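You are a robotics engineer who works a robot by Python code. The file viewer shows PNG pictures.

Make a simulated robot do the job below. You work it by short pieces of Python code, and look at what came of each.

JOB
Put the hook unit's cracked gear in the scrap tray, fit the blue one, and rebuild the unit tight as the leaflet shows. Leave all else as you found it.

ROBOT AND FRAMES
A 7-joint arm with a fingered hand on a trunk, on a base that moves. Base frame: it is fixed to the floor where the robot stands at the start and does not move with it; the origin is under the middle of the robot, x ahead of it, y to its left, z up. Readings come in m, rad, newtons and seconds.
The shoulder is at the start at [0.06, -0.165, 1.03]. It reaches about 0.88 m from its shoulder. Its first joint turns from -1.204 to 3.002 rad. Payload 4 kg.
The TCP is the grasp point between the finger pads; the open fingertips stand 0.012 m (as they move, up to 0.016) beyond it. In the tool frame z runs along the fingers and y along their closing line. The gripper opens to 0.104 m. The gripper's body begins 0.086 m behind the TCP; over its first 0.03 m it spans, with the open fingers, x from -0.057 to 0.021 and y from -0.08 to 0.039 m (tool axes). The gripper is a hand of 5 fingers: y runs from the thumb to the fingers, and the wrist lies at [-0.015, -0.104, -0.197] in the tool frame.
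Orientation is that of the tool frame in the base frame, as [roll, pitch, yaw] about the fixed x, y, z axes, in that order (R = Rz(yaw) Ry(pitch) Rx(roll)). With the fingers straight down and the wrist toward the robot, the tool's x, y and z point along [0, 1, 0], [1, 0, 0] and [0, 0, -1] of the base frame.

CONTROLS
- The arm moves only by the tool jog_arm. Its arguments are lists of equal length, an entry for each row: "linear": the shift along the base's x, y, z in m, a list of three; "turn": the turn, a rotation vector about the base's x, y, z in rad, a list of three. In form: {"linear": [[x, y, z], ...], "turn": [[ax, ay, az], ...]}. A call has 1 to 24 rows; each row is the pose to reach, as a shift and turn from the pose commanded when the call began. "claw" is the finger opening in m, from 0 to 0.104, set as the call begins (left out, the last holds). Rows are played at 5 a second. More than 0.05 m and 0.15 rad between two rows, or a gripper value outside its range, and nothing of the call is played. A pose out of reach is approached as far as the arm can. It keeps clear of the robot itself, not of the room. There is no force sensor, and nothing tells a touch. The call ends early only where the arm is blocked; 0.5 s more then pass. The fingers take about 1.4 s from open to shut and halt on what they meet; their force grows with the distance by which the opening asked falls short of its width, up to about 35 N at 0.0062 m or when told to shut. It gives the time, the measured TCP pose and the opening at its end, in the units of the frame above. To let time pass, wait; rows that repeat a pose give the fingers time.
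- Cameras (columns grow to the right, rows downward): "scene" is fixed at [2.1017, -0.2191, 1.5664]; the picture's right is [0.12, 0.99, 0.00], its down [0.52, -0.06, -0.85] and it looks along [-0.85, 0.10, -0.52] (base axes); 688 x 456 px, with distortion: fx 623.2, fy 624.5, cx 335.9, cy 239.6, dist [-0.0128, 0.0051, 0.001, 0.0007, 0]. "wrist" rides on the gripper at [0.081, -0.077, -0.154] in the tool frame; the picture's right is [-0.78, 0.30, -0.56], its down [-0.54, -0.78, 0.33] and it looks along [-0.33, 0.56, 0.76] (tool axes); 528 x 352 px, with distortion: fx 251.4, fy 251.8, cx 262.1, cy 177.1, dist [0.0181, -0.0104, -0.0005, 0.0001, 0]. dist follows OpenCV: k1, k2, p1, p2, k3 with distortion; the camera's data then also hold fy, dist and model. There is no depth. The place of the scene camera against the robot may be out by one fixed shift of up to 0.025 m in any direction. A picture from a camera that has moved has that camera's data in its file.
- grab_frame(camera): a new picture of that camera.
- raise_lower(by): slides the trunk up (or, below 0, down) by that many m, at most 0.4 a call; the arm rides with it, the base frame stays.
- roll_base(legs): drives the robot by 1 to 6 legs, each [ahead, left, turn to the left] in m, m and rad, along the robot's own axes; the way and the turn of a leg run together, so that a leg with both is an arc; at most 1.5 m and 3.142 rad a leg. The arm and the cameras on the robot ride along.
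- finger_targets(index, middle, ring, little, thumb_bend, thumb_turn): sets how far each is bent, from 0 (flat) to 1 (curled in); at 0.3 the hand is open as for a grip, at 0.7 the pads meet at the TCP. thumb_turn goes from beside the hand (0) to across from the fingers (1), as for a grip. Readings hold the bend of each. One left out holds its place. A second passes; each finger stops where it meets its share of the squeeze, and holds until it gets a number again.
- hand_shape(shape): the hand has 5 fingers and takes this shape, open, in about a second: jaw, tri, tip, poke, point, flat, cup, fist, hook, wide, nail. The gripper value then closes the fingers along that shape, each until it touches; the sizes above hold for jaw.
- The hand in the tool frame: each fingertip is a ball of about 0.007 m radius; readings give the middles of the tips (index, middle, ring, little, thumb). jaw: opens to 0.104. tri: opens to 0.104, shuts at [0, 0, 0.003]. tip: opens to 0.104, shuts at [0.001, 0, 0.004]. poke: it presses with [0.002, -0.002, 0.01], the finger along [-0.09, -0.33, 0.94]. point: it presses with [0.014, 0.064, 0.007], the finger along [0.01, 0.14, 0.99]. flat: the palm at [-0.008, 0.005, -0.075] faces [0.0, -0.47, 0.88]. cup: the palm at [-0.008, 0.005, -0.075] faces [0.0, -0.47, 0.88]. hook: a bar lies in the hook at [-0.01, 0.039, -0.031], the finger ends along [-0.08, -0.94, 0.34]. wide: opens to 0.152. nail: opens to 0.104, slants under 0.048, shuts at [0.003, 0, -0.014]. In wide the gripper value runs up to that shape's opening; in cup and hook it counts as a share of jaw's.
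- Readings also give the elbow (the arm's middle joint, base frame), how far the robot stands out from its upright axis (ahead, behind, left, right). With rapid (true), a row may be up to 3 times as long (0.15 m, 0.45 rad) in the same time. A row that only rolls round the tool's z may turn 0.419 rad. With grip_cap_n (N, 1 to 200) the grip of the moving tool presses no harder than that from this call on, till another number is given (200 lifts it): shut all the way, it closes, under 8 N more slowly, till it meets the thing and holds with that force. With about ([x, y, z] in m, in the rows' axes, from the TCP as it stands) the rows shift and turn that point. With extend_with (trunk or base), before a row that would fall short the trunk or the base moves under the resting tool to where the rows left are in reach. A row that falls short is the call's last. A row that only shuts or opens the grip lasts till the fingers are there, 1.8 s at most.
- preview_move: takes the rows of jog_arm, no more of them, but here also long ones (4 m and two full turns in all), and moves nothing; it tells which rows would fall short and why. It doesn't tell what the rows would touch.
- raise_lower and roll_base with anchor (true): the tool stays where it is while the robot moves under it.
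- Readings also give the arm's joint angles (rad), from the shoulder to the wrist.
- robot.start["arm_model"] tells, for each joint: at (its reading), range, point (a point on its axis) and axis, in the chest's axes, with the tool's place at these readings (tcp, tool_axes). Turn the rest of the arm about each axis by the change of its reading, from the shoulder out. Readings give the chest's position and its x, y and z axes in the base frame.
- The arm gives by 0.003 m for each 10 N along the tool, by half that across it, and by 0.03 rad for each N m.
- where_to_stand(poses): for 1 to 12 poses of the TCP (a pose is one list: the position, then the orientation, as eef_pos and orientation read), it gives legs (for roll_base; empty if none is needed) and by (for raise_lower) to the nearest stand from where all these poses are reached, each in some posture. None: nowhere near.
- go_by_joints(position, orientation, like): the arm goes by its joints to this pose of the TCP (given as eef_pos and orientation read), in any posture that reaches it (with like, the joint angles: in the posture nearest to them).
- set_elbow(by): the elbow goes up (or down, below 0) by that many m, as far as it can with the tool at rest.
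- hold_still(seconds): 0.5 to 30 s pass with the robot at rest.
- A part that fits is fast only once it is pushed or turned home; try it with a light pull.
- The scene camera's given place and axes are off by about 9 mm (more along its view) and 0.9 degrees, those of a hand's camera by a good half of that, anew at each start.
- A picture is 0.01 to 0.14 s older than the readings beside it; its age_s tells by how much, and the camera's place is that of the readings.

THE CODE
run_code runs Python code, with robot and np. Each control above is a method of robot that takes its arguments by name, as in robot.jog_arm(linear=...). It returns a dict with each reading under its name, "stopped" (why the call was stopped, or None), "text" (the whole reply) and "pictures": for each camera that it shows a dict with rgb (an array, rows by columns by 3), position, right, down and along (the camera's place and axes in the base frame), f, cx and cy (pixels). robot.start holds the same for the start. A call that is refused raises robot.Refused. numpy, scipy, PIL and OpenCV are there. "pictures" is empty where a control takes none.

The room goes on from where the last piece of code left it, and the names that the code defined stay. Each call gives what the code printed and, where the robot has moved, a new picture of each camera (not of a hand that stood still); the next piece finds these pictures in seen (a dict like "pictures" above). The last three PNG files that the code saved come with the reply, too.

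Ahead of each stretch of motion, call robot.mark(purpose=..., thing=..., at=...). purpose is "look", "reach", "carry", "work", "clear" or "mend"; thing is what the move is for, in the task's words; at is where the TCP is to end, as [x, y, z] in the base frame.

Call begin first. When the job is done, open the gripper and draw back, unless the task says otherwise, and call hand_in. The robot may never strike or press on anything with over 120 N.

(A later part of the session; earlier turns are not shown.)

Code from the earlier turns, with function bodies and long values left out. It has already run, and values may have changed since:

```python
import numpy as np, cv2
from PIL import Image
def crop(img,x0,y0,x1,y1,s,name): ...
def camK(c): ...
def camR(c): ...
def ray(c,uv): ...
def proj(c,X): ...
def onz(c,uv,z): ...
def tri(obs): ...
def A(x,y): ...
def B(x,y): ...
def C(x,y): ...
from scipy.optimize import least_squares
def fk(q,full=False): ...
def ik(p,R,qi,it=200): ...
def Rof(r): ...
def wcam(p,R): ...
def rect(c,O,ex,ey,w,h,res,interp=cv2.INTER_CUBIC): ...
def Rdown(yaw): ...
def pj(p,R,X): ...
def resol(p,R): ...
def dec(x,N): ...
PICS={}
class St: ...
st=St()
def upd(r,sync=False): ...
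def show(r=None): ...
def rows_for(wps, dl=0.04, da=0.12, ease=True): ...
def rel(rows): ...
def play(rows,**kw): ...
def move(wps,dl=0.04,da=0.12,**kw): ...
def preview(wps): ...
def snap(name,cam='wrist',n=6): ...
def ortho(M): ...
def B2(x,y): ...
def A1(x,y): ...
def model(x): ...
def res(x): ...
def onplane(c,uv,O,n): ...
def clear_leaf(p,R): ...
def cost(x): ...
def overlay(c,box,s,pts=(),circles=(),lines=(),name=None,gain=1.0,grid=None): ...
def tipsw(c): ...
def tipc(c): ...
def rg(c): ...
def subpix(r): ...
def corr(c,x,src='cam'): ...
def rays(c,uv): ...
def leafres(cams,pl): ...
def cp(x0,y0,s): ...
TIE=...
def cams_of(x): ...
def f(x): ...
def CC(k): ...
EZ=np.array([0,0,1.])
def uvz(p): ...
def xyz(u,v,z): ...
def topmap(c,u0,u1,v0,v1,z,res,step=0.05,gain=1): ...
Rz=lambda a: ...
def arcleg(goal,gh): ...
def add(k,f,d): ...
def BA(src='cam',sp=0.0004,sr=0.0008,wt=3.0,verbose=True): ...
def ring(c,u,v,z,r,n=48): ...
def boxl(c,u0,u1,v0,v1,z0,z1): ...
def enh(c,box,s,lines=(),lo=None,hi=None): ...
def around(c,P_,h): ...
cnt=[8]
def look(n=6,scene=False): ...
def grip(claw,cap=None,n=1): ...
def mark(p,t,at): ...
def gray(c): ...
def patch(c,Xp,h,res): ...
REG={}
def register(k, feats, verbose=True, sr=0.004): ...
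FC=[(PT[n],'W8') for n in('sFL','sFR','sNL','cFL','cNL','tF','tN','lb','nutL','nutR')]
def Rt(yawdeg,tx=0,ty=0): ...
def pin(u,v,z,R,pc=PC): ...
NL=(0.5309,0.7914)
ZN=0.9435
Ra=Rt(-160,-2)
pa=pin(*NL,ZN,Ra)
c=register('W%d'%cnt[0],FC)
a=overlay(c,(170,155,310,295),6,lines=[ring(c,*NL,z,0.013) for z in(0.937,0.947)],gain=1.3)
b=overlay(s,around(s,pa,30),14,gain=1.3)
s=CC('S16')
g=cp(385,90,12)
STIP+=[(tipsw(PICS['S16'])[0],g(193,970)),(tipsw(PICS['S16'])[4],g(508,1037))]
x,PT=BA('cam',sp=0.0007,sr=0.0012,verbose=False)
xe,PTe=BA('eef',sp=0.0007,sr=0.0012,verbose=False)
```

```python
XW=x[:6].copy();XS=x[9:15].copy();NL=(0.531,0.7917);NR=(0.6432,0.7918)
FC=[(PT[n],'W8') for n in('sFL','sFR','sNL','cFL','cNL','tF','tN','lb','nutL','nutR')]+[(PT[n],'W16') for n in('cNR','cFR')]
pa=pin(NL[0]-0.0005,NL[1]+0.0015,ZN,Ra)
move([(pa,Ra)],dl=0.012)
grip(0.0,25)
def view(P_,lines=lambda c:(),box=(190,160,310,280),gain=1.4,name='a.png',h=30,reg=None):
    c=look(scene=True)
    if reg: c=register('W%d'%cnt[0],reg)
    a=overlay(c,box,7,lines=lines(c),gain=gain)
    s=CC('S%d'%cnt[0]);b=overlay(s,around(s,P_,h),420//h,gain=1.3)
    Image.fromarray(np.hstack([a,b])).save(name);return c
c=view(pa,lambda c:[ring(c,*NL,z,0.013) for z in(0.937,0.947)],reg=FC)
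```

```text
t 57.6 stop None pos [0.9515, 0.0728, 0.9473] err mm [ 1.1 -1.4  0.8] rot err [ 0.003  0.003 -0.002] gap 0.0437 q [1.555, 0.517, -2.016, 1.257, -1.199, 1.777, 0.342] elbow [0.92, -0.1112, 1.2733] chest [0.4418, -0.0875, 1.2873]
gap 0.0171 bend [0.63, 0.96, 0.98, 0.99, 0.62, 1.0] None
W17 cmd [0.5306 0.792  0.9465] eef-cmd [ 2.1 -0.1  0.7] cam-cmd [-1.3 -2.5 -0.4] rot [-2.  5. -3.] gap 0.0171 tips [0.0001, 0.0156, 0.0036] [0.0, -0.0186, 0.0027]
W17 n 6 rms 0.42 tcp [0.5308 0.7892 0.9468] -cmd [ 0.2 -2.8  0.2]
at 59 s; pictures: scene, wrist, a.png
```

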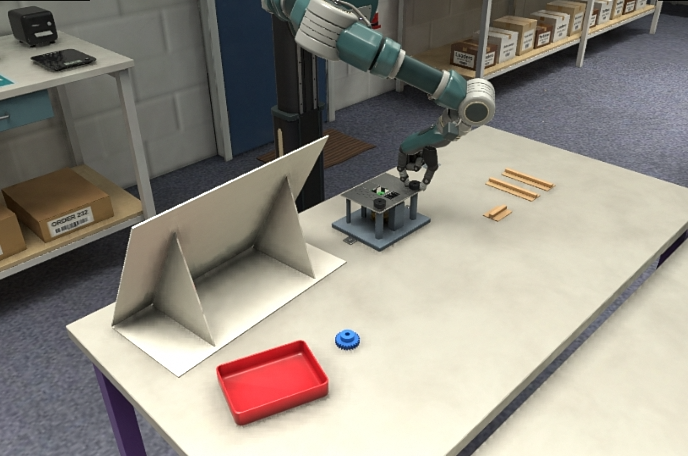

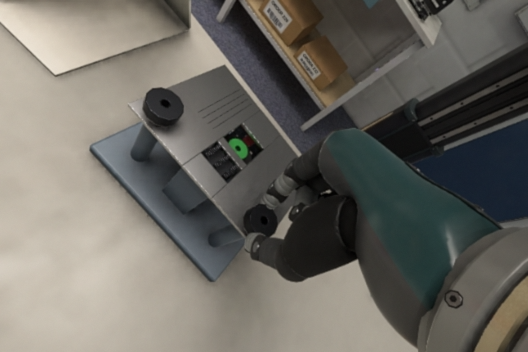

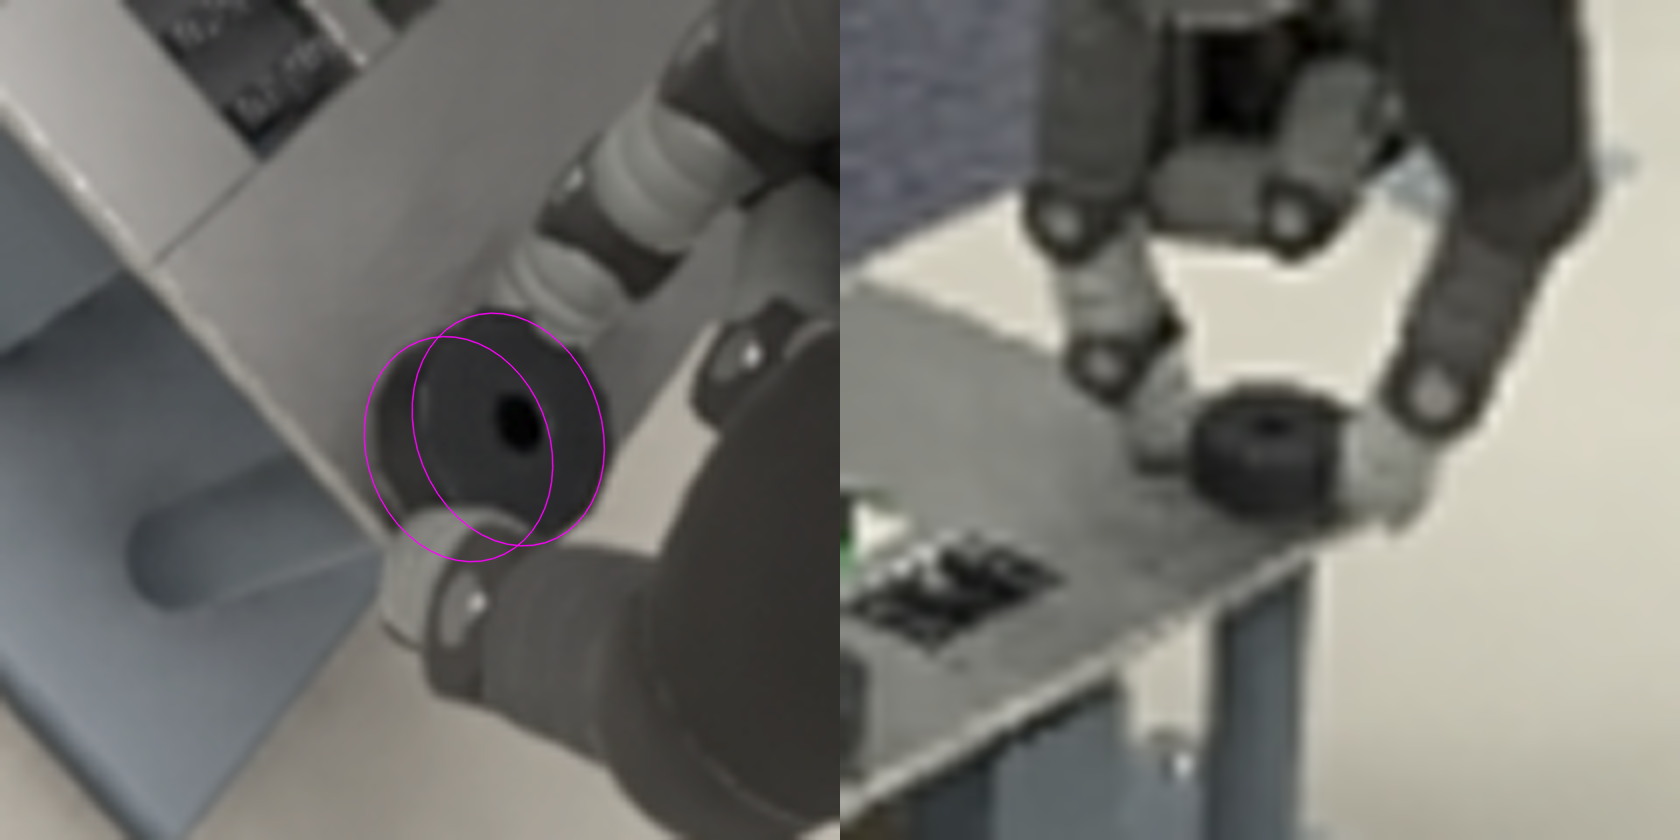

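```python
def corrv(y): return np.interp(y,[-160,-90,20],[0.0015,0.0,0.0])
def nutpose(N,y,z,off=(0,0)):
    R=Rt(y,-2);return pin(N[0]-0.0005+off[0],N[1]+corrv(y)+off[1],z,R),R
def stroke(N,y0,y1,z0,z1,step=8.3,off=(0,0),**kw):
    n=int(np.ceil(abs(y1-y0)/step))+1;w=np.ones(n);w[0]=w[-1]=0.5;ss=np.cumsum(w)/w.sum()
    r=play([nutpose(N,y0+s*(y1-y0),z0+s*(z1-z0),off) for s in ss],**kw);show(r);return r
mark('work','left thumb nut',nutpose(NL,20,ZN)[0])
stroke(NL,-160,20,ZN,ZN+0.0005)
c=view(pa,lambda c:[ring(c,*NL,z,0.013) for z in(0.937,0.947)],reg=FC)
```

```text
t 64.6 stop None pos [0.9523, 0.0737, 0.9472] err mm [ 1.3 -1.3  0.2] rot err [ 0.001 -0.004  0.005] gap 0.0167 q [1.656, 1.122, -2.157, 2.044, -2.456, 0.63, -2.077] elbow [0.8985, -0.31, 1.2886] chest [0.4416, -0.0893, 1.2876]
W18 cmd [0.5304 0.7929 0.947 ] eef-cmd [1.8 0.2 0.2] cam-cmd [ 2.2  1.8 -0.1] rot [ 2. -2.  4.] gap 0.0167 tips [0.0001, 0.0156, 0.0036] [-0.0015, -0.0184, 0.0033]
W18 n 3 rms 0.44 tcp [0.5317 0.7954 0.9466] -cmd [ 1.4  2.5 -0.5]
at 65 s; pictures: scene, wrist, a.png
```

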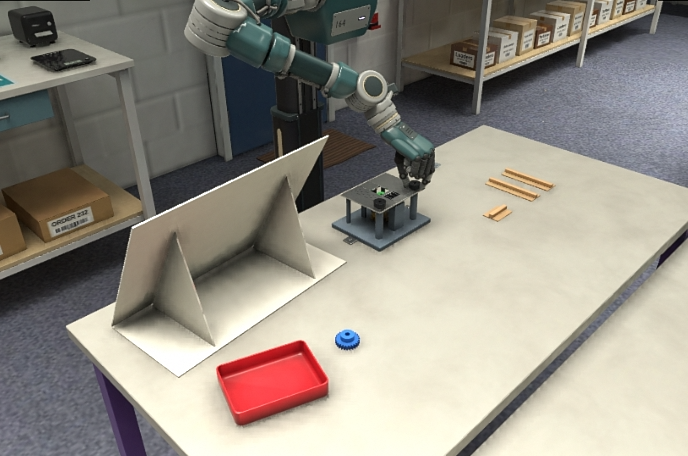

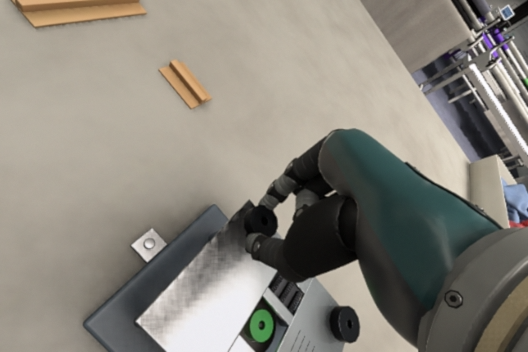

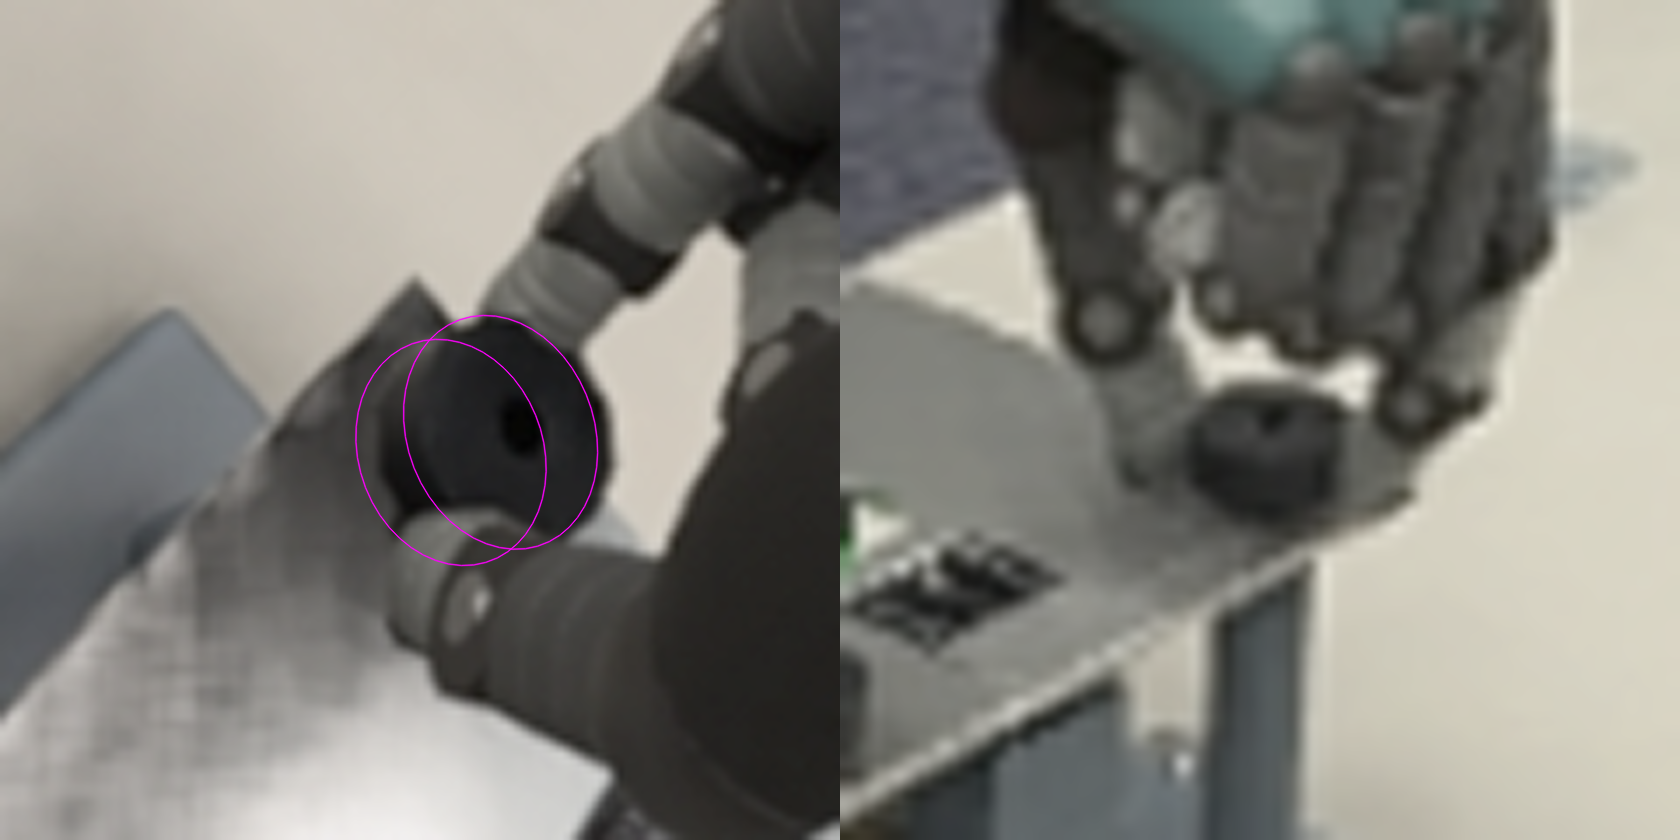

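```python
def nutprof(k,N):
    s=CC(k);g=gray(s);zs=np.arange(0.925,0.975,0.0002)
    sd=np.array(s['right']);out=0
    for o in(-0.002,0,0.002):
        uv=proj(s,[xyz(*N,z)+o*sd for z in zs]).astype('f4');out=out+cv2.remap(g,uv[:,:1].copy(),uv[:,1:].copy(),cv2.INTER_CUBIC)[:,0]/3
    return zs,out
def nutz(k,N):
    zs,p=nutprof(k,N);dark=p<75
    i=np.argmin(np.abs(zs-0.945));
    while i<len(zs)-1 and not dark[i]: i+=1
    j=i
    while j<len(zs)-1 and p[j]<85: j+=1
    lo=i
    while lo>0 and p[lo]<62: lo-=1
    m=(zs>zs[j]-0.012)&(zs<zs[j]-0.004)
    return dict(topedge=round(zs[j],4),hole=round(zs[m][np.argmin(p[m])],4),low=round(zs[lo],4))
for k in('S8','S16','S17','S18'): print(k,nutz(k,NL))
def regrip(N,y0,y1,z,cap=25):
    grip(0.040)
    stroke(N,y0,y1,z,z,step=14,rapid=True)
    grip(0.0,cap)
z=ZN+0.0008
regrip(NL,20,-160,z)
c=look(scene=True);print(nutz('S%d'%cnt[0],NL))
stroke(NL,-160,20,z,z+0.003)
c=view(pa,lambda c:[ring(c,*NL,z,0.013) for z in(0.937,0.947)]);print(nutz('S%d'%cnt[0],NL))
```

```text
S8 {'topedge': np.float64(0.9544), 'hole': np.float64(0.9474), 'low': np.float64(0.9442)}
S16 {'topedge': np.float64(0.9544), 'hole': np.float64(0.9474), 'low': np.float64(0.9256)}
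S17 {'topedge': np.float64(0.9546), 'hole': np.float64(0.9476), 'low': np.float64(0.9254)}
S18 {'topedge': np.float64(0.9548), 'hole': np.float64(0.9494), 'low': np.float64(0.9254)}
gap 0.0413 bend [0.54, 0.93, 0.96, 0.96, 0.53, 1.0] None
t 69.6 stop None pos [0.9496, 0.0741, 0.9471] err mm [-0.8 -0.1 -0.2] rot err [-0.001  0.003 -0.004] gap 0.0399 q [1.508, 0.525, -1.937, 1.25, -1.255, 1.815, 0.36] elbow [0.9206, -0.1106, 1.2672] chest [0.4431, -0.087, 1.2909]
gap 0.0173 bend [0.62, 0.96, 0.98, 0.99, 0.62, 1.0] None
W19 cmd [0.5306 0.792  0.9473] eef-cmd [-0.1  0.1  2.1] cam-cmd [-2.  -2.2  0.3] rot [-2.  3. -3.] gap 0.0173 tips [0.0003, 0.0156, 0.0049] [0.0001, -0.0167, 0.003]
{'topedge': np.float64(0.9548), 'hole': np.float64(0.9496), 'low': np.float64(0.9256)}
t 76.3 stop None pos [0.9538, 0.0731, 0.9489] err mm [ 2.8 -1.9 -1.4] rot err [-0.009 -0.005 -0.003] gap 0.0159 q [1.658, 1.124, -2.147, 2.051, -2.445, 0.649, -2.084] elbow [0.9014, -0.3121, 1.2921] chest [0.4437, -0.0889, 1.2885]
W20 cmd [0.5304 0.7929 0.9503] eef-cmd [ 3.2  1.  -1.4] cam-cmd [ 1.9  0.1 -0.9] rot [ 0. -8. -2.] gap 0.0159 tips [-0.0002, 0.0144, 0.0044] [0.0012, -0.0182, 0.0026]
{'topedge': np.float64(0.955), 'hole': np.float64(0.9494), 'low': np.float64(0.9256)}
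at 76 s; pictures: scene, wrist, a.png
```

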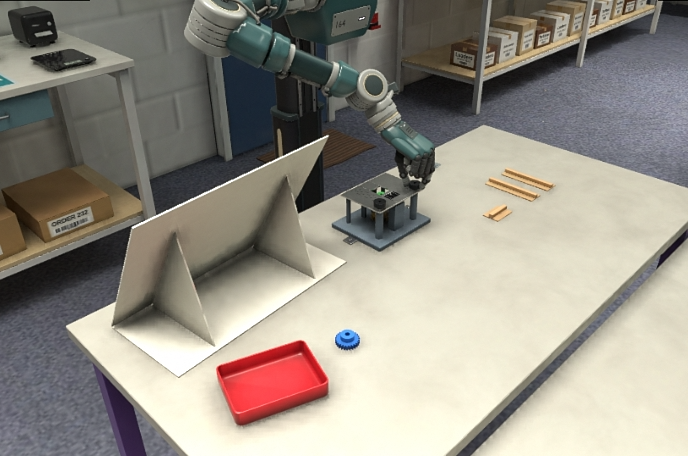

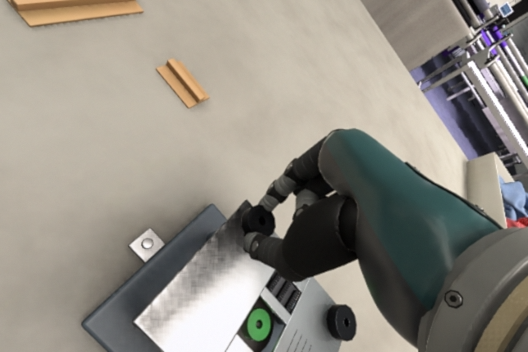

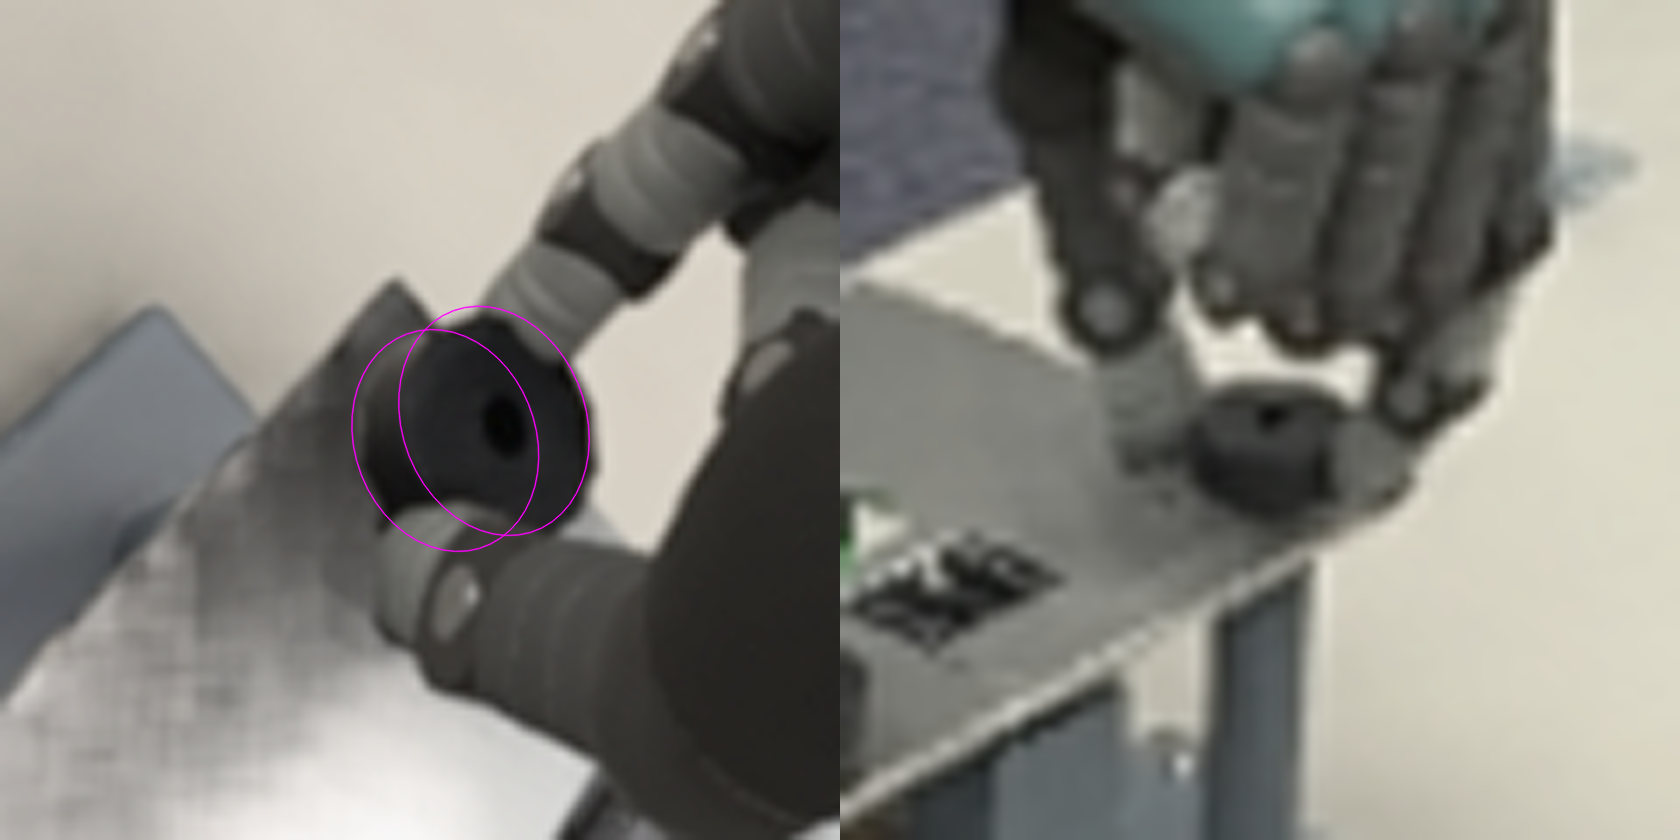

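```python
def holepx(c,uv,r=7):
    g=gray(c);x,y=int(round(uv[0])),int(round(uv[1]));sub=cv2.GaussianBlur(g,(0,0),0.6)[y-r:y+r+1,x-r:x+r+1]
    yy,xx=np.mgrid[-r:r+1,-r:r+1];m=xx**2+yy**2<=r*r
    bg=np.median(sub[m&(xx**2+yy**2>(r-2)**2)]);w=np.clip((bg-sub)-0.35*(bg-sub[m].min()),0,None)*m
    return np.array([x+(w*xx).sum()/w.sum(),y+(w*yy).sum()/w.sum()])
def nutheight(k,N,z0=0.948,feats=None):
    c=register(k,feats,verbose=False);uv=holepx(c,proj(c,xyz(*N,z0))[0]);uv=holepx(c,uv)
    zs=np.arange(0.94,0.97,0.0001);d=np.linalg.norm(proj(c,[xyz(*N,z) for z in zs])-uv,axis=1);return round(zs[d.argmin()],4),round(d.min(),2)
FB=[(PT[n],'W16') for n in('sFL','sFR','sNL','sNR','wFL','wFR','wNR','cNR','cFR','nutR','lb')]
c=CC('W16');obs=[(PT[n],uv) for n,ob in TIE.items() for k,uv in ob if k=='W16']
o=least_squares(lambda x:np.r_[(proj(corr(c,x),[a for a,b in obs])-np.array([b for a,b in obs])).ravel()/0.3,x[:3]/0.0015,x[3:]/0.002],np.zeros(6),x_scale=0.001);REG['W16']=corr(c,o.x)
for k in('W17','W19'): print(k,nutheight(k,NL,feats=FB))
z=ZN+0.001
for i in range(2):
    regrip(NL,20,-160,z)
    c=look(4);print(nutheight('W%d'%cnt[0],NL,feats=FB))
    stroke(NL,-160,20,z,z+0.002);z+=0.0005
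    c=view(pa,lambda c:[ring(c,*NL,z,0.013) for z in(0.937,0.947)]);hz=nutz('S%d'%cnt[0],NL);print(hz)
```

```text
W17 (np.float64(0.9479), np.float64(0.11))
W19 (np.float64(0.9483), np.float64(0.06))
gap 0.0401 bend [0.54, 0.93, 0.95, 0.96, 0.53, 1.0] None
t 81.2 stop None pos [0.9498, 0.0736, 0.9487] err mm [-0.6 -0.6  1.2] rot err [-0.004  0.001 -0.002] gap 0.0401 q [1.501, 0.52, -1.937, 1.243, -1.258, 1.813, 0.36] elbow [0.9191, -0.1077, 1.2667] chest [0.4416, -0.0873, 1.2953]
gap 0.0183 bend [0.62, 0.95, 0.97, 0.98, 0.63, 1.0] None
W21 cmd [0.5306 0.792  0.9475] eef-cmd [ 0.5 -1.2  0.9] cam-cmd [-2.5 -2.3  0.7] rot [-3.  0. -1.] gap 0.0183 tips [-0.0002, 0.0175, 0.0043] [-0.0004, -0.0171, 0.003]
(np.float64(0.9488), np.float64(0.16))
t 87.4 stop None pos [0.9516, 0.0739, 0.9494] err mm [ 0.6 -1.1 -0.1] rot err [-0.004 -0.01  -0.002] gap 0.0156 q [1.723, 1.091, -2.255, 2.046, -2.508, 0.614, -1.99] elbow [0.8997, -0.3038, 1.3069] chest [0.4433, -0.0884, 1.2919]
W22 cmd [0.5304 0.7929 0.9495] eef-cmd [ 1.2 -0.2 -0.1] cam-cmd [ 0.9  0.2 -1.2] rot [ 6. -8. -2.] gap 0.0156 tips [0.0001, 0.0149, 0.0042] [-0.0019, -0.0184, 0.0031]
{'topedge': np.float64(0.9554), 'hole': np.float64(0.95), 'low': np.float64(0.9252)}
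gap 0.0411 bend [0.54, 0.93, 0.95, 0.97, 0.54, 1.0] None
t 92.4 stop None pos [0.9483, 0.0742, 0.9496] err mm [-2.1  0.   1.6] rot err [-0.003 -0.    -0.002] gap 0.0411 q [1.51, 0.524, -1.939, 1.251, -1.257, 1.813, 0.363] elbow [0.9191, -0.1097, 1.2645] chest [0.4418, -0.0862, 1.2929]
gap 0.0182 bend [0.62, 0.97, 0.98, 1.0, 0.62, 1.0] None
W23 cmd [0.5306 0.792  0.948 ] eef-cmd [-1.  -1.5  1.3] cam-cmd [-2.1 -2.5 -0.9] rot [-1. -3.  1.] gap 0.0182 tips [0.0002, 0.0165, 0.0042] [-0.0002, -0.0172, 0.0031]
(np.float64(0.9493), np.float64(0.12))
t 99.1 stop None pos [0.9532, 0.0713, 0.9498] err mm [ 2.2 -3.7 -0.2] rot err [-0.001 -0.005 -0.005] gap 0.0173 q [1.646, 1.127, -2.14, 2.051, -2.456, 0.648, -2.077] elbow [0.9002, -0.3128, 1.29] chest [0.4422, -0.0892, 1.2889]
W24 cmd [0.5304 0.7929 0.95  ] eef-cmd [ 4.2 -0.6 -0.2] cam-cmd [ 4.1  0.8 -2.1] rot [ 1. -7. -6.] gap 0.0173 tips [0.0013, 0.0163, 0.004] [0.0011, -0.0162, 0.0031]
{'topedge': np.float64(0.9562), 'hole': np.float64(0.95), 'low': np.float64(0.9252)}
at 99 s; pictures: scene, wrist, a.png
```

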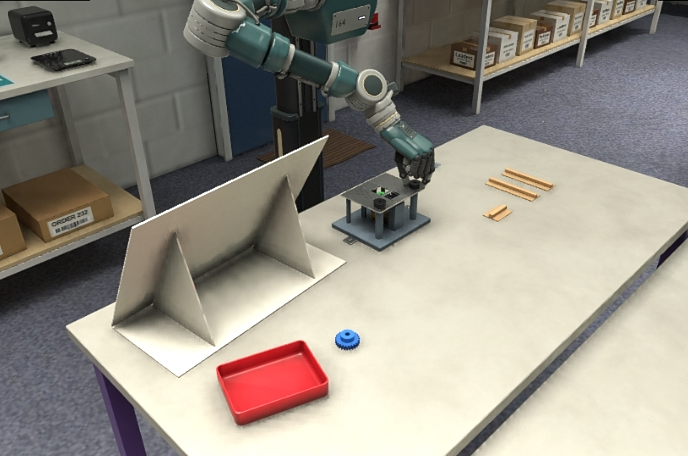

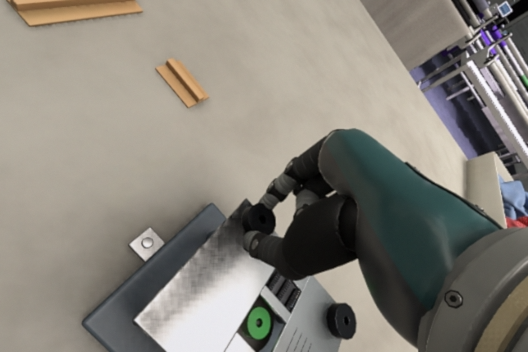

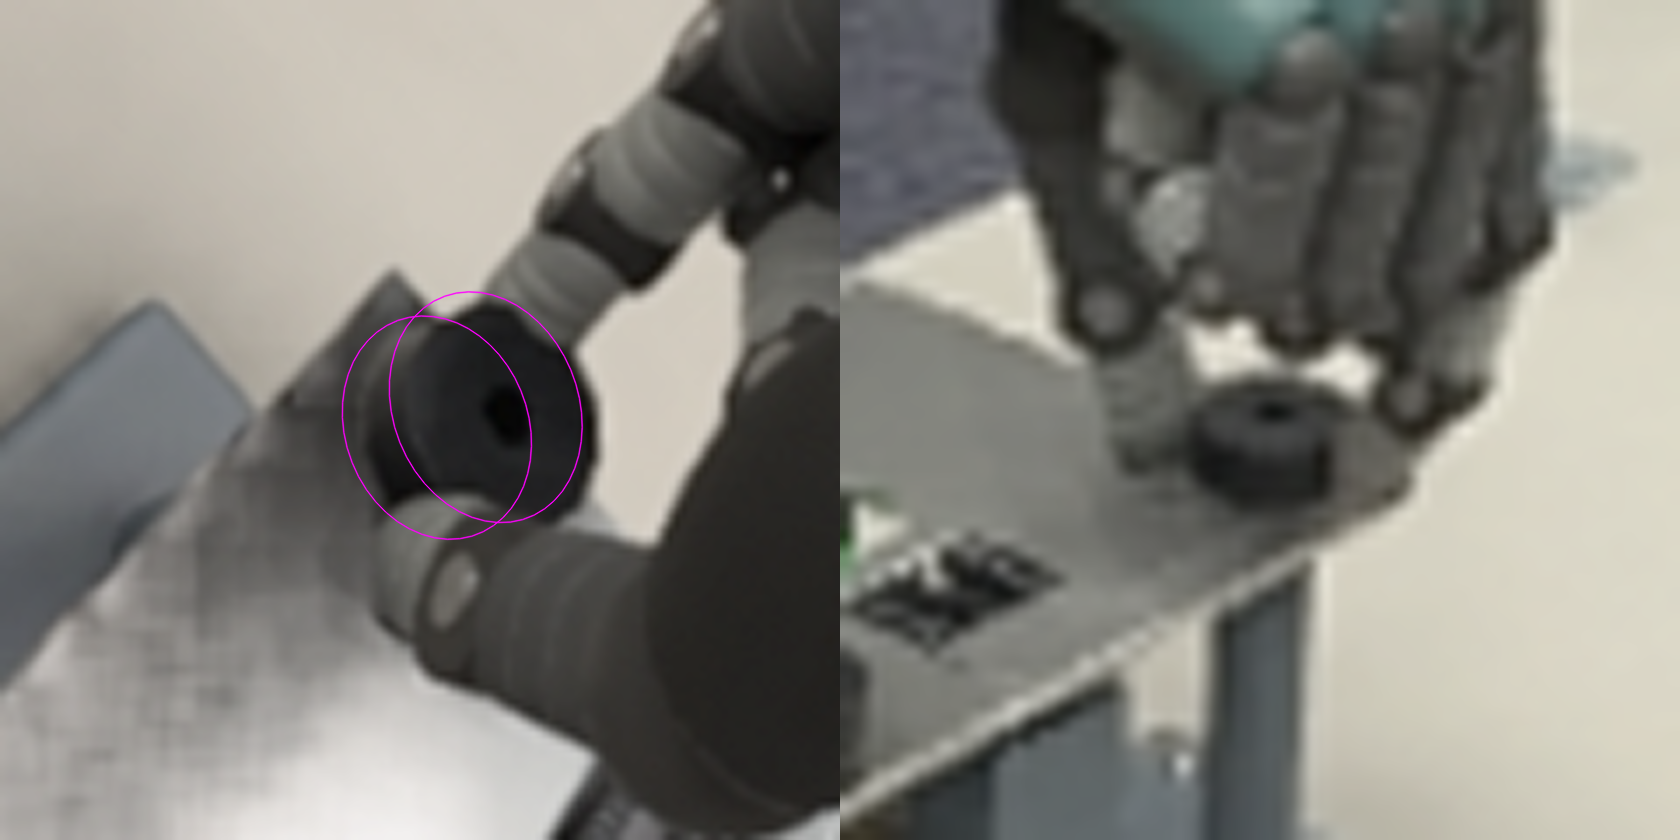

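```python
FA=[(PT[n],'W18') for n in('cFL','cNL','tF','tN','wFL','wNL','sFL','nutR')]+[(xyz(0.5872,0.7453,0.9247),'W18'),(xyz(0.5035,0.8199,0.8594),'W18')]
for k in('W18','W20','W22','W24'): print(k,nutheight(k,NL,feats=FA if k!='W18' else FC))
```

```text
W18 (np.float64(0.9501), np.float64(0.38))
W20 (np.float64(0.9504), np.float64(0.37))
W22 (np.float64(0.9509), np.float64(0.37))
W24 (np.float64(0.9514), np.float64(0.51))
at 99 s; pictures: none, as the robot has not moved
```

```python
last=0.9514;nst=4
for i in range(3):
    regrip(NL,20,-160,z)
    stroke(NL,-160,20,z,z+0.0022);z+=0.0005;nst+=1
    c=look(4);h=nutheight('W%d'%cnt[0],NL,z0=last,feats=FA);print('stroke',nst,h)
    dh=h[0]-last;last=h[0]
    if dh>0.0009 or dh<0.0002: break
c=view(pa,lambda c:[ring(c,*NL,z,0.013) for z in(0.937,0.947)]);print(nutz('S%d'%cnt[0],NL))
```

```text
gap 0.041 bend [0.54, 0.93, 0.96, 0.97, 0.53, 1.0] None
t 103.8 stop None pos [0.9504, 0.0748, 0.9498] err mm [-0.   0.6  1.3] rot err [-0.001  0.005 -0.004] gap 0.0412 q [1.527, 0.527, -1.946, 1.257, -1.241, 1.82, 0.358] elbow [0.921, -0.112, 1.2643] chest [0.4418, -0.0878, 1.2839]
gap 0.0195 bend [0.64, 0.94, 0.96, 0.98, 0.62, 1.0] None
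t 110.4 stop None pos [0.9525, 0.073, 0.9512] err mm [ 1.5 -2.   0.5] rot err [-0.003 -0.003  0.001] gap 0.0148 q [1.639, 1.136, -2.114, 2.056, -2.424, 0.656, -2.114] elbow [0.8996, -0.3157, 1.2839] chest [0.4418, -0.0889, 1.2839]
W25 cmd [0.5304 0.7929 0.9507] eef-cmd [ 2.5 -0.   0.5] cam-cmd [ 0.4  0.2 -1.3] rot [ 3. -4.  2.] gap 0.0148 tips [0.001, 0.0148, 0.004] [-0.0006, -0.0182, 0.0036]
stroke 5 (np.float64(0.9518), np.float64(0.36))
gap 0.04 bend [0.54, 0.93, 0.96, 0.97, 0.54, 1.0] None
t 115.3 stop None pos [0.9514, 0.0738, 0.9496] err mm [ 1.  -0.4  0.6] rot err [-0.006  0.001 -0.007] gap 0.04 q [1.518, 0.527, -1.93, 1.255, -1.25, 1.831, 0.367] elbow [0.9202, -0.1109, 1.2637] chest [0.4419, -0.0872, 1.2847]
gap 0.0226 bend [0.62, 0.94, 0.97, 0.98, 0.62, 1.0] None
t 121.9 stop None pos [0.9524, 0.0714, 0.9517] err mm [ 1.4 -3.6  0.5] rot err [-0.004 -0.004 -0.006] gap 0.0197 q [1.637, 1.14, -2.108, 2.059, -2.428, 0.667, -2.11] elbow [0.8971, -0.3157, 1.2824] chest [0.4421, -0.0902, 1.2834]
W26 cmd [0.5304 0.7929 0.9512] eef-cmd [ 3.7 -1.1  0.5] cam-cmd [ 3.2 -0.2 -0.1] rot [ 2. -8. -5.] gap 0.0197 tips [0.0017, 0.016, 0.0027] [0.0011, -0.0168, 0.0029]
stroke 6 (np.float64(0.9523), np.float64(0.83))
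gap 0.0421 bend [0.55, 0.93, 0.97, 0.98, 0.53, 1.0] None
t 126.6 stop None pos [0.9509, 0.0738, 0.951] err mm [ 0.5 -0.4  1.5] rot err [-0.003  0.003 -0.005] gap 0.0423 q [1.522, 0.531, -1.932, 1.257, -1.246, 1.833, 0.365] elbow [0.9204, -0.11, 1.2617] chest [0.4414, -0.0871, 1.2849]
gap 0.021 bend [0.63, 0.97, 0.98, 0.99, 0.62, 1.0] None
t 133.5 stop None pos [0.951, 0.0719, 0.9515] err mm [-0.  -3.1 -0.2] rot err [-0.003 -0.005 -0.003] gap 0.0195 q [1.637, 1.136, -2.112, 2.058, -2.433, 0.663, -2.101] elbow [0.9004, -0.3172, 1.2834] chest [0.4424, -0.0893, 1.2849]
W27 cmd [0.5304 0.7929 0.9517] eef-cmd [ 2.4 -1.9 -0.2] cam-cmd [ 1.  -0.4 -1.7] rot [ 2. -5. -7.] gap 0.0195 tips [0.0004, 0.0153, 0.0038] [0.0002, -0.017, 0.002]
stroke 7 (np.float64(0.9527), np.float64(0.46))
W28 cmd [0.5304 0.7929 0.9517] eef-cmd [ 2.4 -1.9 -0.2] cam-cmd [ 1.  -0.4 -1.7] rot [ 2. -5. -7.] gap 0.0195 tips [0.0004, 0.0153, 0.0038] [0.0002, -0.017, 0.002]
{'topedge': np.float64(0.9574), 'hole': np.float64(0.9524), 'low': np.float64(0.9252)}
at 133 s; pictures: scene, wrist, a.png
```

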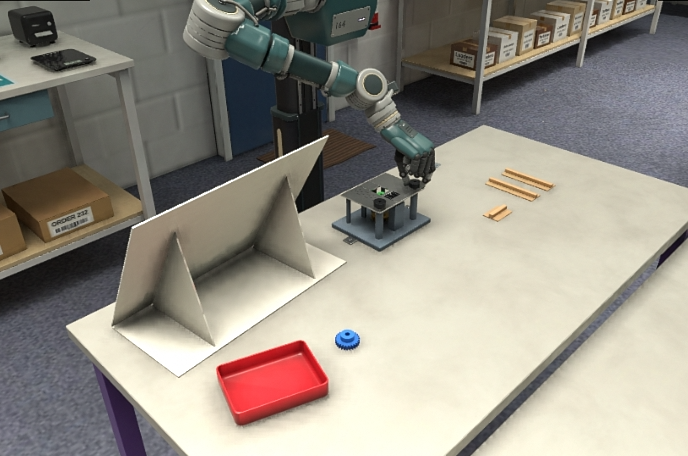

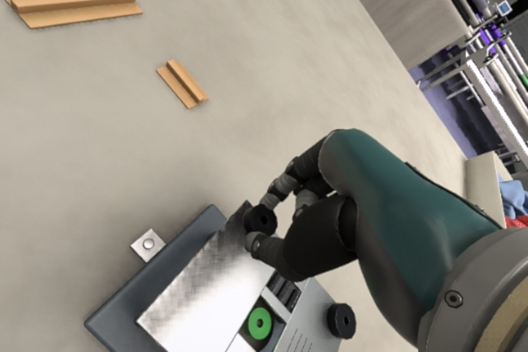

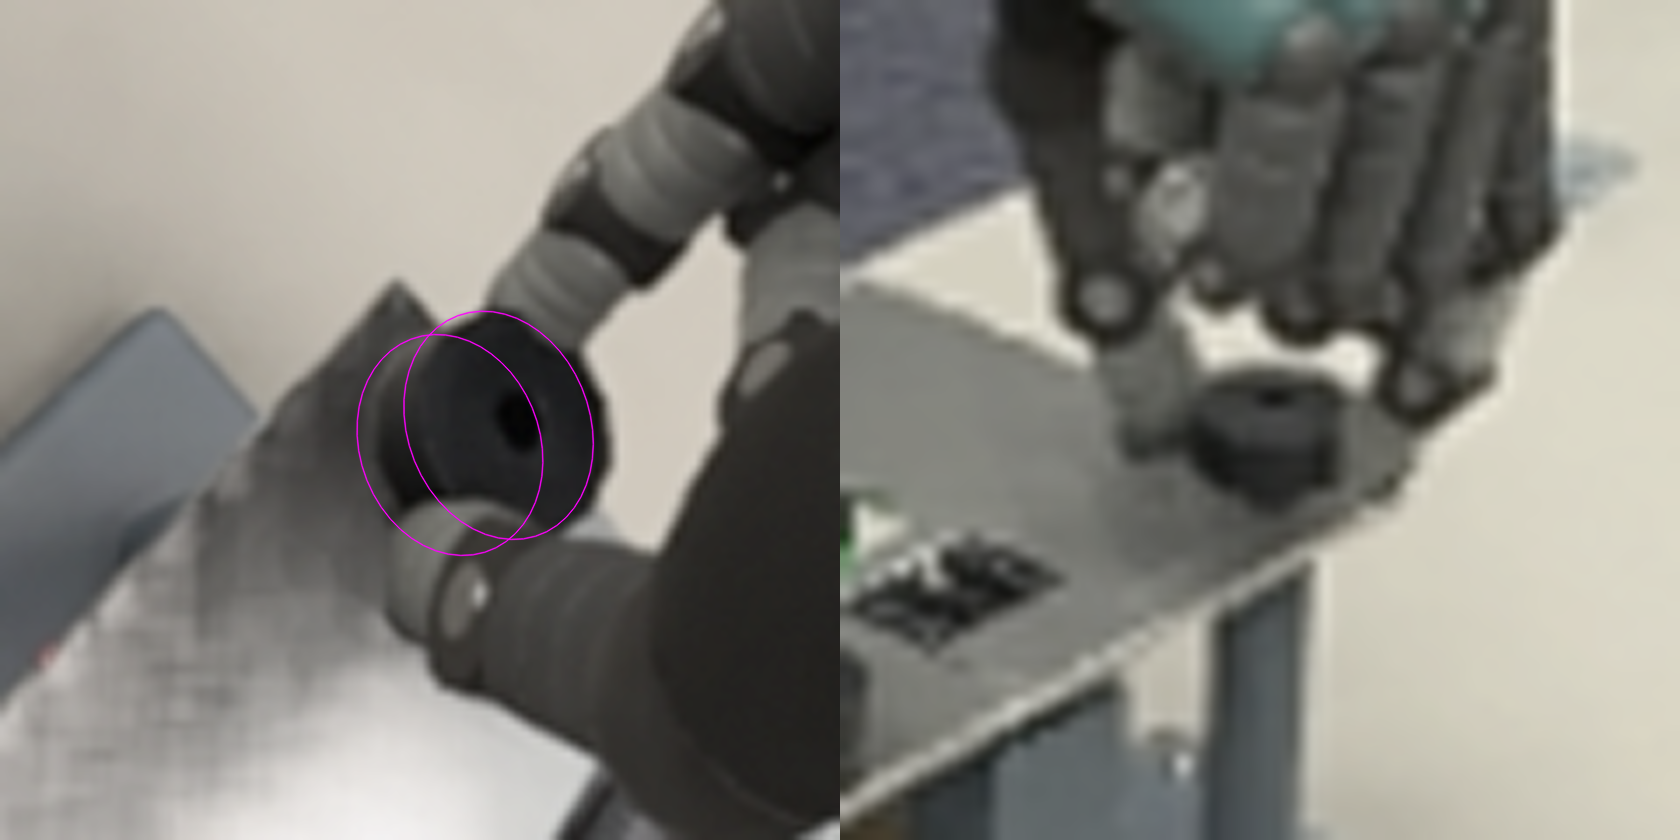

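```python
move([(st.p+0.003*EZ,st.R)],dl=0.0015)
c=view(pa,lambda c:[ring(c,*NL,z,0.013) for z in(0.937,0.947)]);print(nutz('S%d'%cnt[0],NL),nutheight('W%d'%cnt[0],NL,z0=last,feats=FA))
```

```text
t 134.5 stop None pos [0.9527, 0.0715, 0.9516] err mm [ 1.7 -3.5 -3.1] rot err [-0.004 -0.004 -0.003] gap 0.0193 q [1.641, 1.14, -2.112, 2.063, -2.429, 0.665, -2.107] elbow [0.9009, -0.3149, 1.286] chest [0.4425, -0.0886, 1.2852]
W29 cmd [0.5304 0.7929 0.9547] eef-cmd [ 3.8 -0.8 -3.1] cam-cmd [ 0.7  0.3 -2.9] rot [ 2. -7. -3.] gap 0.0193 tips [0.0004, 0.0153, 0.0038] [0.0002, -0.0176, 0.0029]
{'topedge': np.float64(0.9574), 'hole': np.float64(0.9526), 'low': np.float64(0.9298)} (np.float64(0.9529), np.float64(0.54))
at 134 s; pictures: scene, wrist, a.png
```

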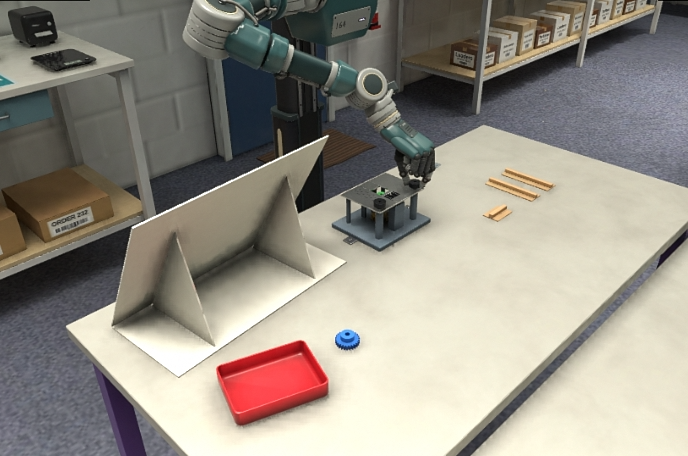

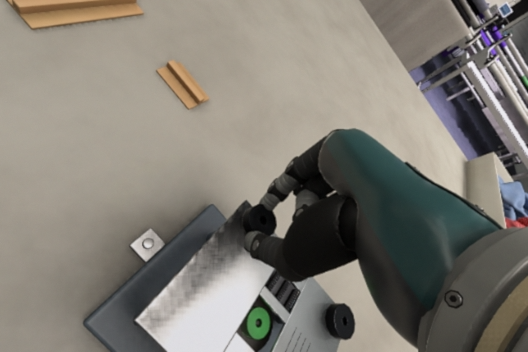

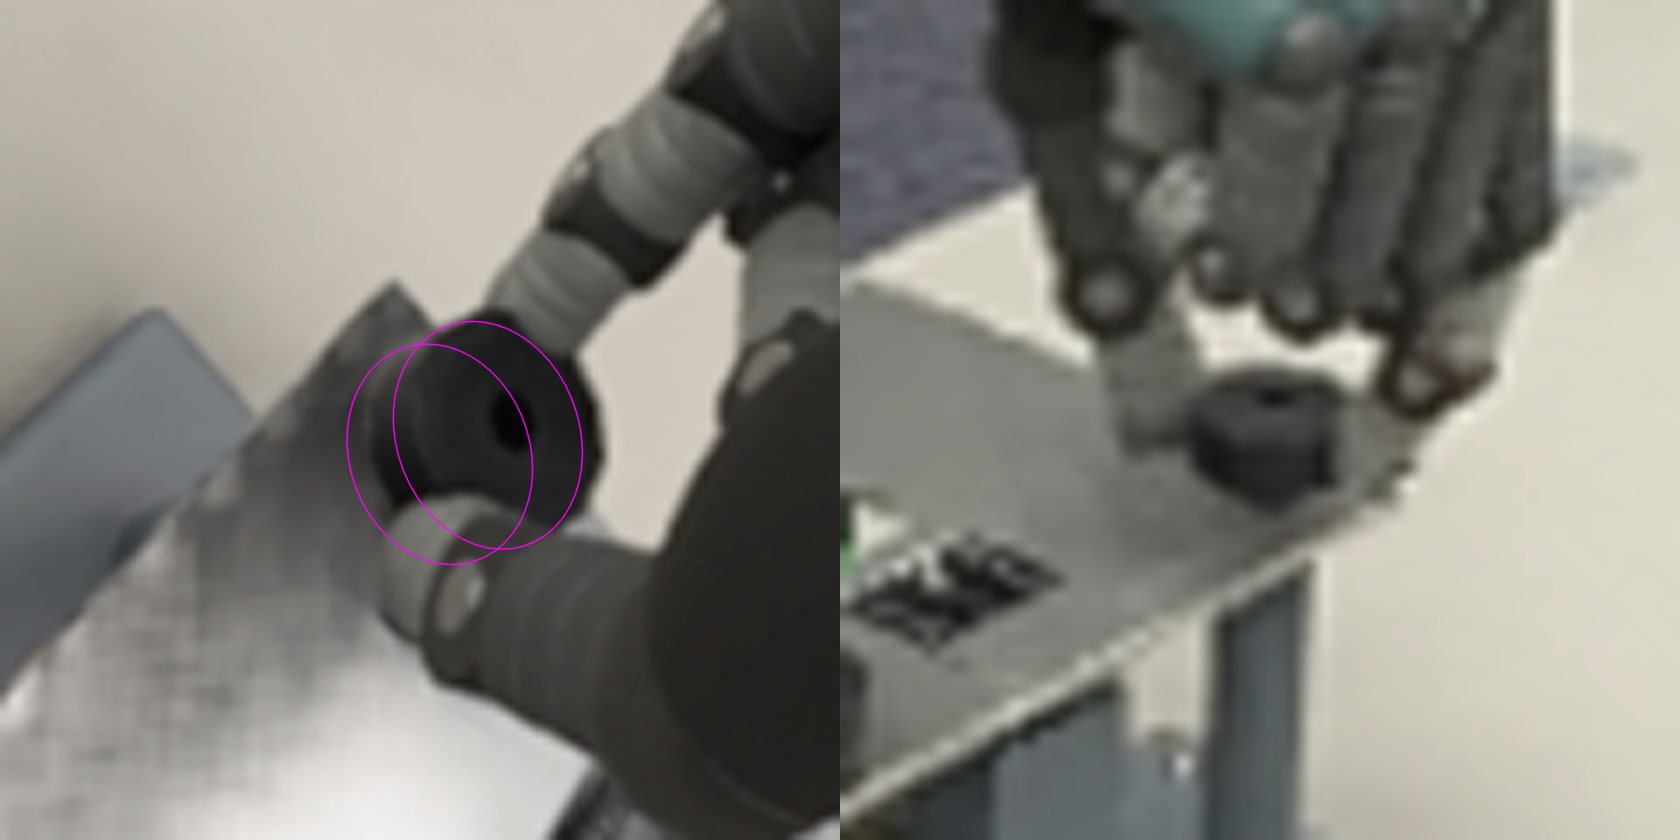

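```python
last=0.9528
def unscrew(N,ya,yb,n,feats,pull=0.0042):
    global z,last,nst
    for i in range(n):
        regrip(N,yb,ya,z)
        stroke(N,ya,yb,z,z+pull);z+=0.0005;nst+=1
        c=look(4);h=nutheight('W%d'%cnt[0],N,z0=last,feats=feats);print('stroke',nst,h)
        dh=h[0]-last;last=h[0]
        if dh>0.001 or dh<0.0001: break
    c=view(xyz(*N,0.947),lambda c:[ring(c,*N,z,0.013) for z in(0.937,0.947)]);print(nutz('S%d'%cnt[0],N))
unscrew(NL,-160,20,4,FA)
```

```text
gap 0.0421 bend [0.55, 0.93, 0.96, 0.97, 0.53, 1.0] None
t 139.2 stop None pos [0.952, 0.0727, 0.9504] err mm [ 1.6 -1.5  0.4] rot err [-0.003  0.003 -0.007] gap 0.0418 q [1.518, 0.531, -1.93, 1.255, -1.25, 1.829, 0.363] elbow [0.9188, -0.1119, 1.2645] chest [0.4421, -0.0873, 1.2875]
gap 0.0196 bend [0.63, 0.96, 0.98, 0.99, 0.62, 1.0] None
t 146.2 stop None pos [0.9517, 0.0736, 0.9532] err mm [ 0.7 -1.4 -1. ] rot err [-0.002 -0.003  0.004] gap 0.0186 q [1.658, 1.136, -2.128, 2.058, -2.416, 0.654, -2.117] elbow [0.8946, -0.3126, 1.2845] chest [0.4417, -0.0893, 1.2843]
W30 cmd [0.5304 0.7929 0.9542] eef-cmd [ 1.5 -0.3 -1. ] cam-cmd [ 1.5  0.2 -2.4] rot [-0. -5.  3.] gap 0.0186 tips [0.0001, 0.0154, 0.004] [-0.0004, -0.018, 0.0023]
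stroke 8 (np.float64(0.9535), np.float64(0.46))
gap 0.0396 bend [0.54, 0.93, 0.97, 0.97, 0.55, 1.0] None
t 150.9 stop None pos [0.9498, 0.0747, 0.9522] err mm [-0.6  0.5  1.7] rot err [-0.003  0.004 -0.005] gap 0.0396 q [1.525, 0.529, -1.937, 1.258, -1.243, 1.831, 0.363] elbow [0.9213, -0.1114, 1.2639] chest [0.4415, -0.0872, 1.2853]
gap 0.0187 bend [0.62, 0.96, 0.98, 0.99, 0.63, 1.0] None
t 157.5 stop None pos [0.9504, 0.073, 0.9559] err mm [-0.6 -2.   1.2] rot err [ 0.    -0.001 -0.   ] gap 0.0187 q [1.653, 1.136, -2.124, 2.059, -2.424, 0.654, -2.105] elbow [0.8974, -0.318, 1.291] chest [0.4416, -0.088, 1.2878]
W31 cmd [0.5304 0.7929 0.9547] eef-cmd [ 1.2 -1.7  1.2] cam-cmd [-0.7  0.   0.3] rot [-1. -2. -1.] gap 0.0187 tips [0.0008, 0.0158, 0.0039] [0.0023, -0.0169, 0.0024]
stroke 9 (np.float64(0.9569), np.float64(3.79))
W32 cmd [0.5304 0.7929 0.9547] eef-cmd [ 1.2 -1.7  1.2] cam-cmd [-0.7  0.   0.3] rot [-1. -2. -1.] gap 0.0187 tips [0.0008, 0.0158, 0.0039] [0.0023, -0.0169, 0.0024]
{'topedge': np.float64(0.9628), 'hole': np.float64(0.9586), 'low': np.float64(0.9376)}
at 158 s; pictures: scene, wrist, a.png
```

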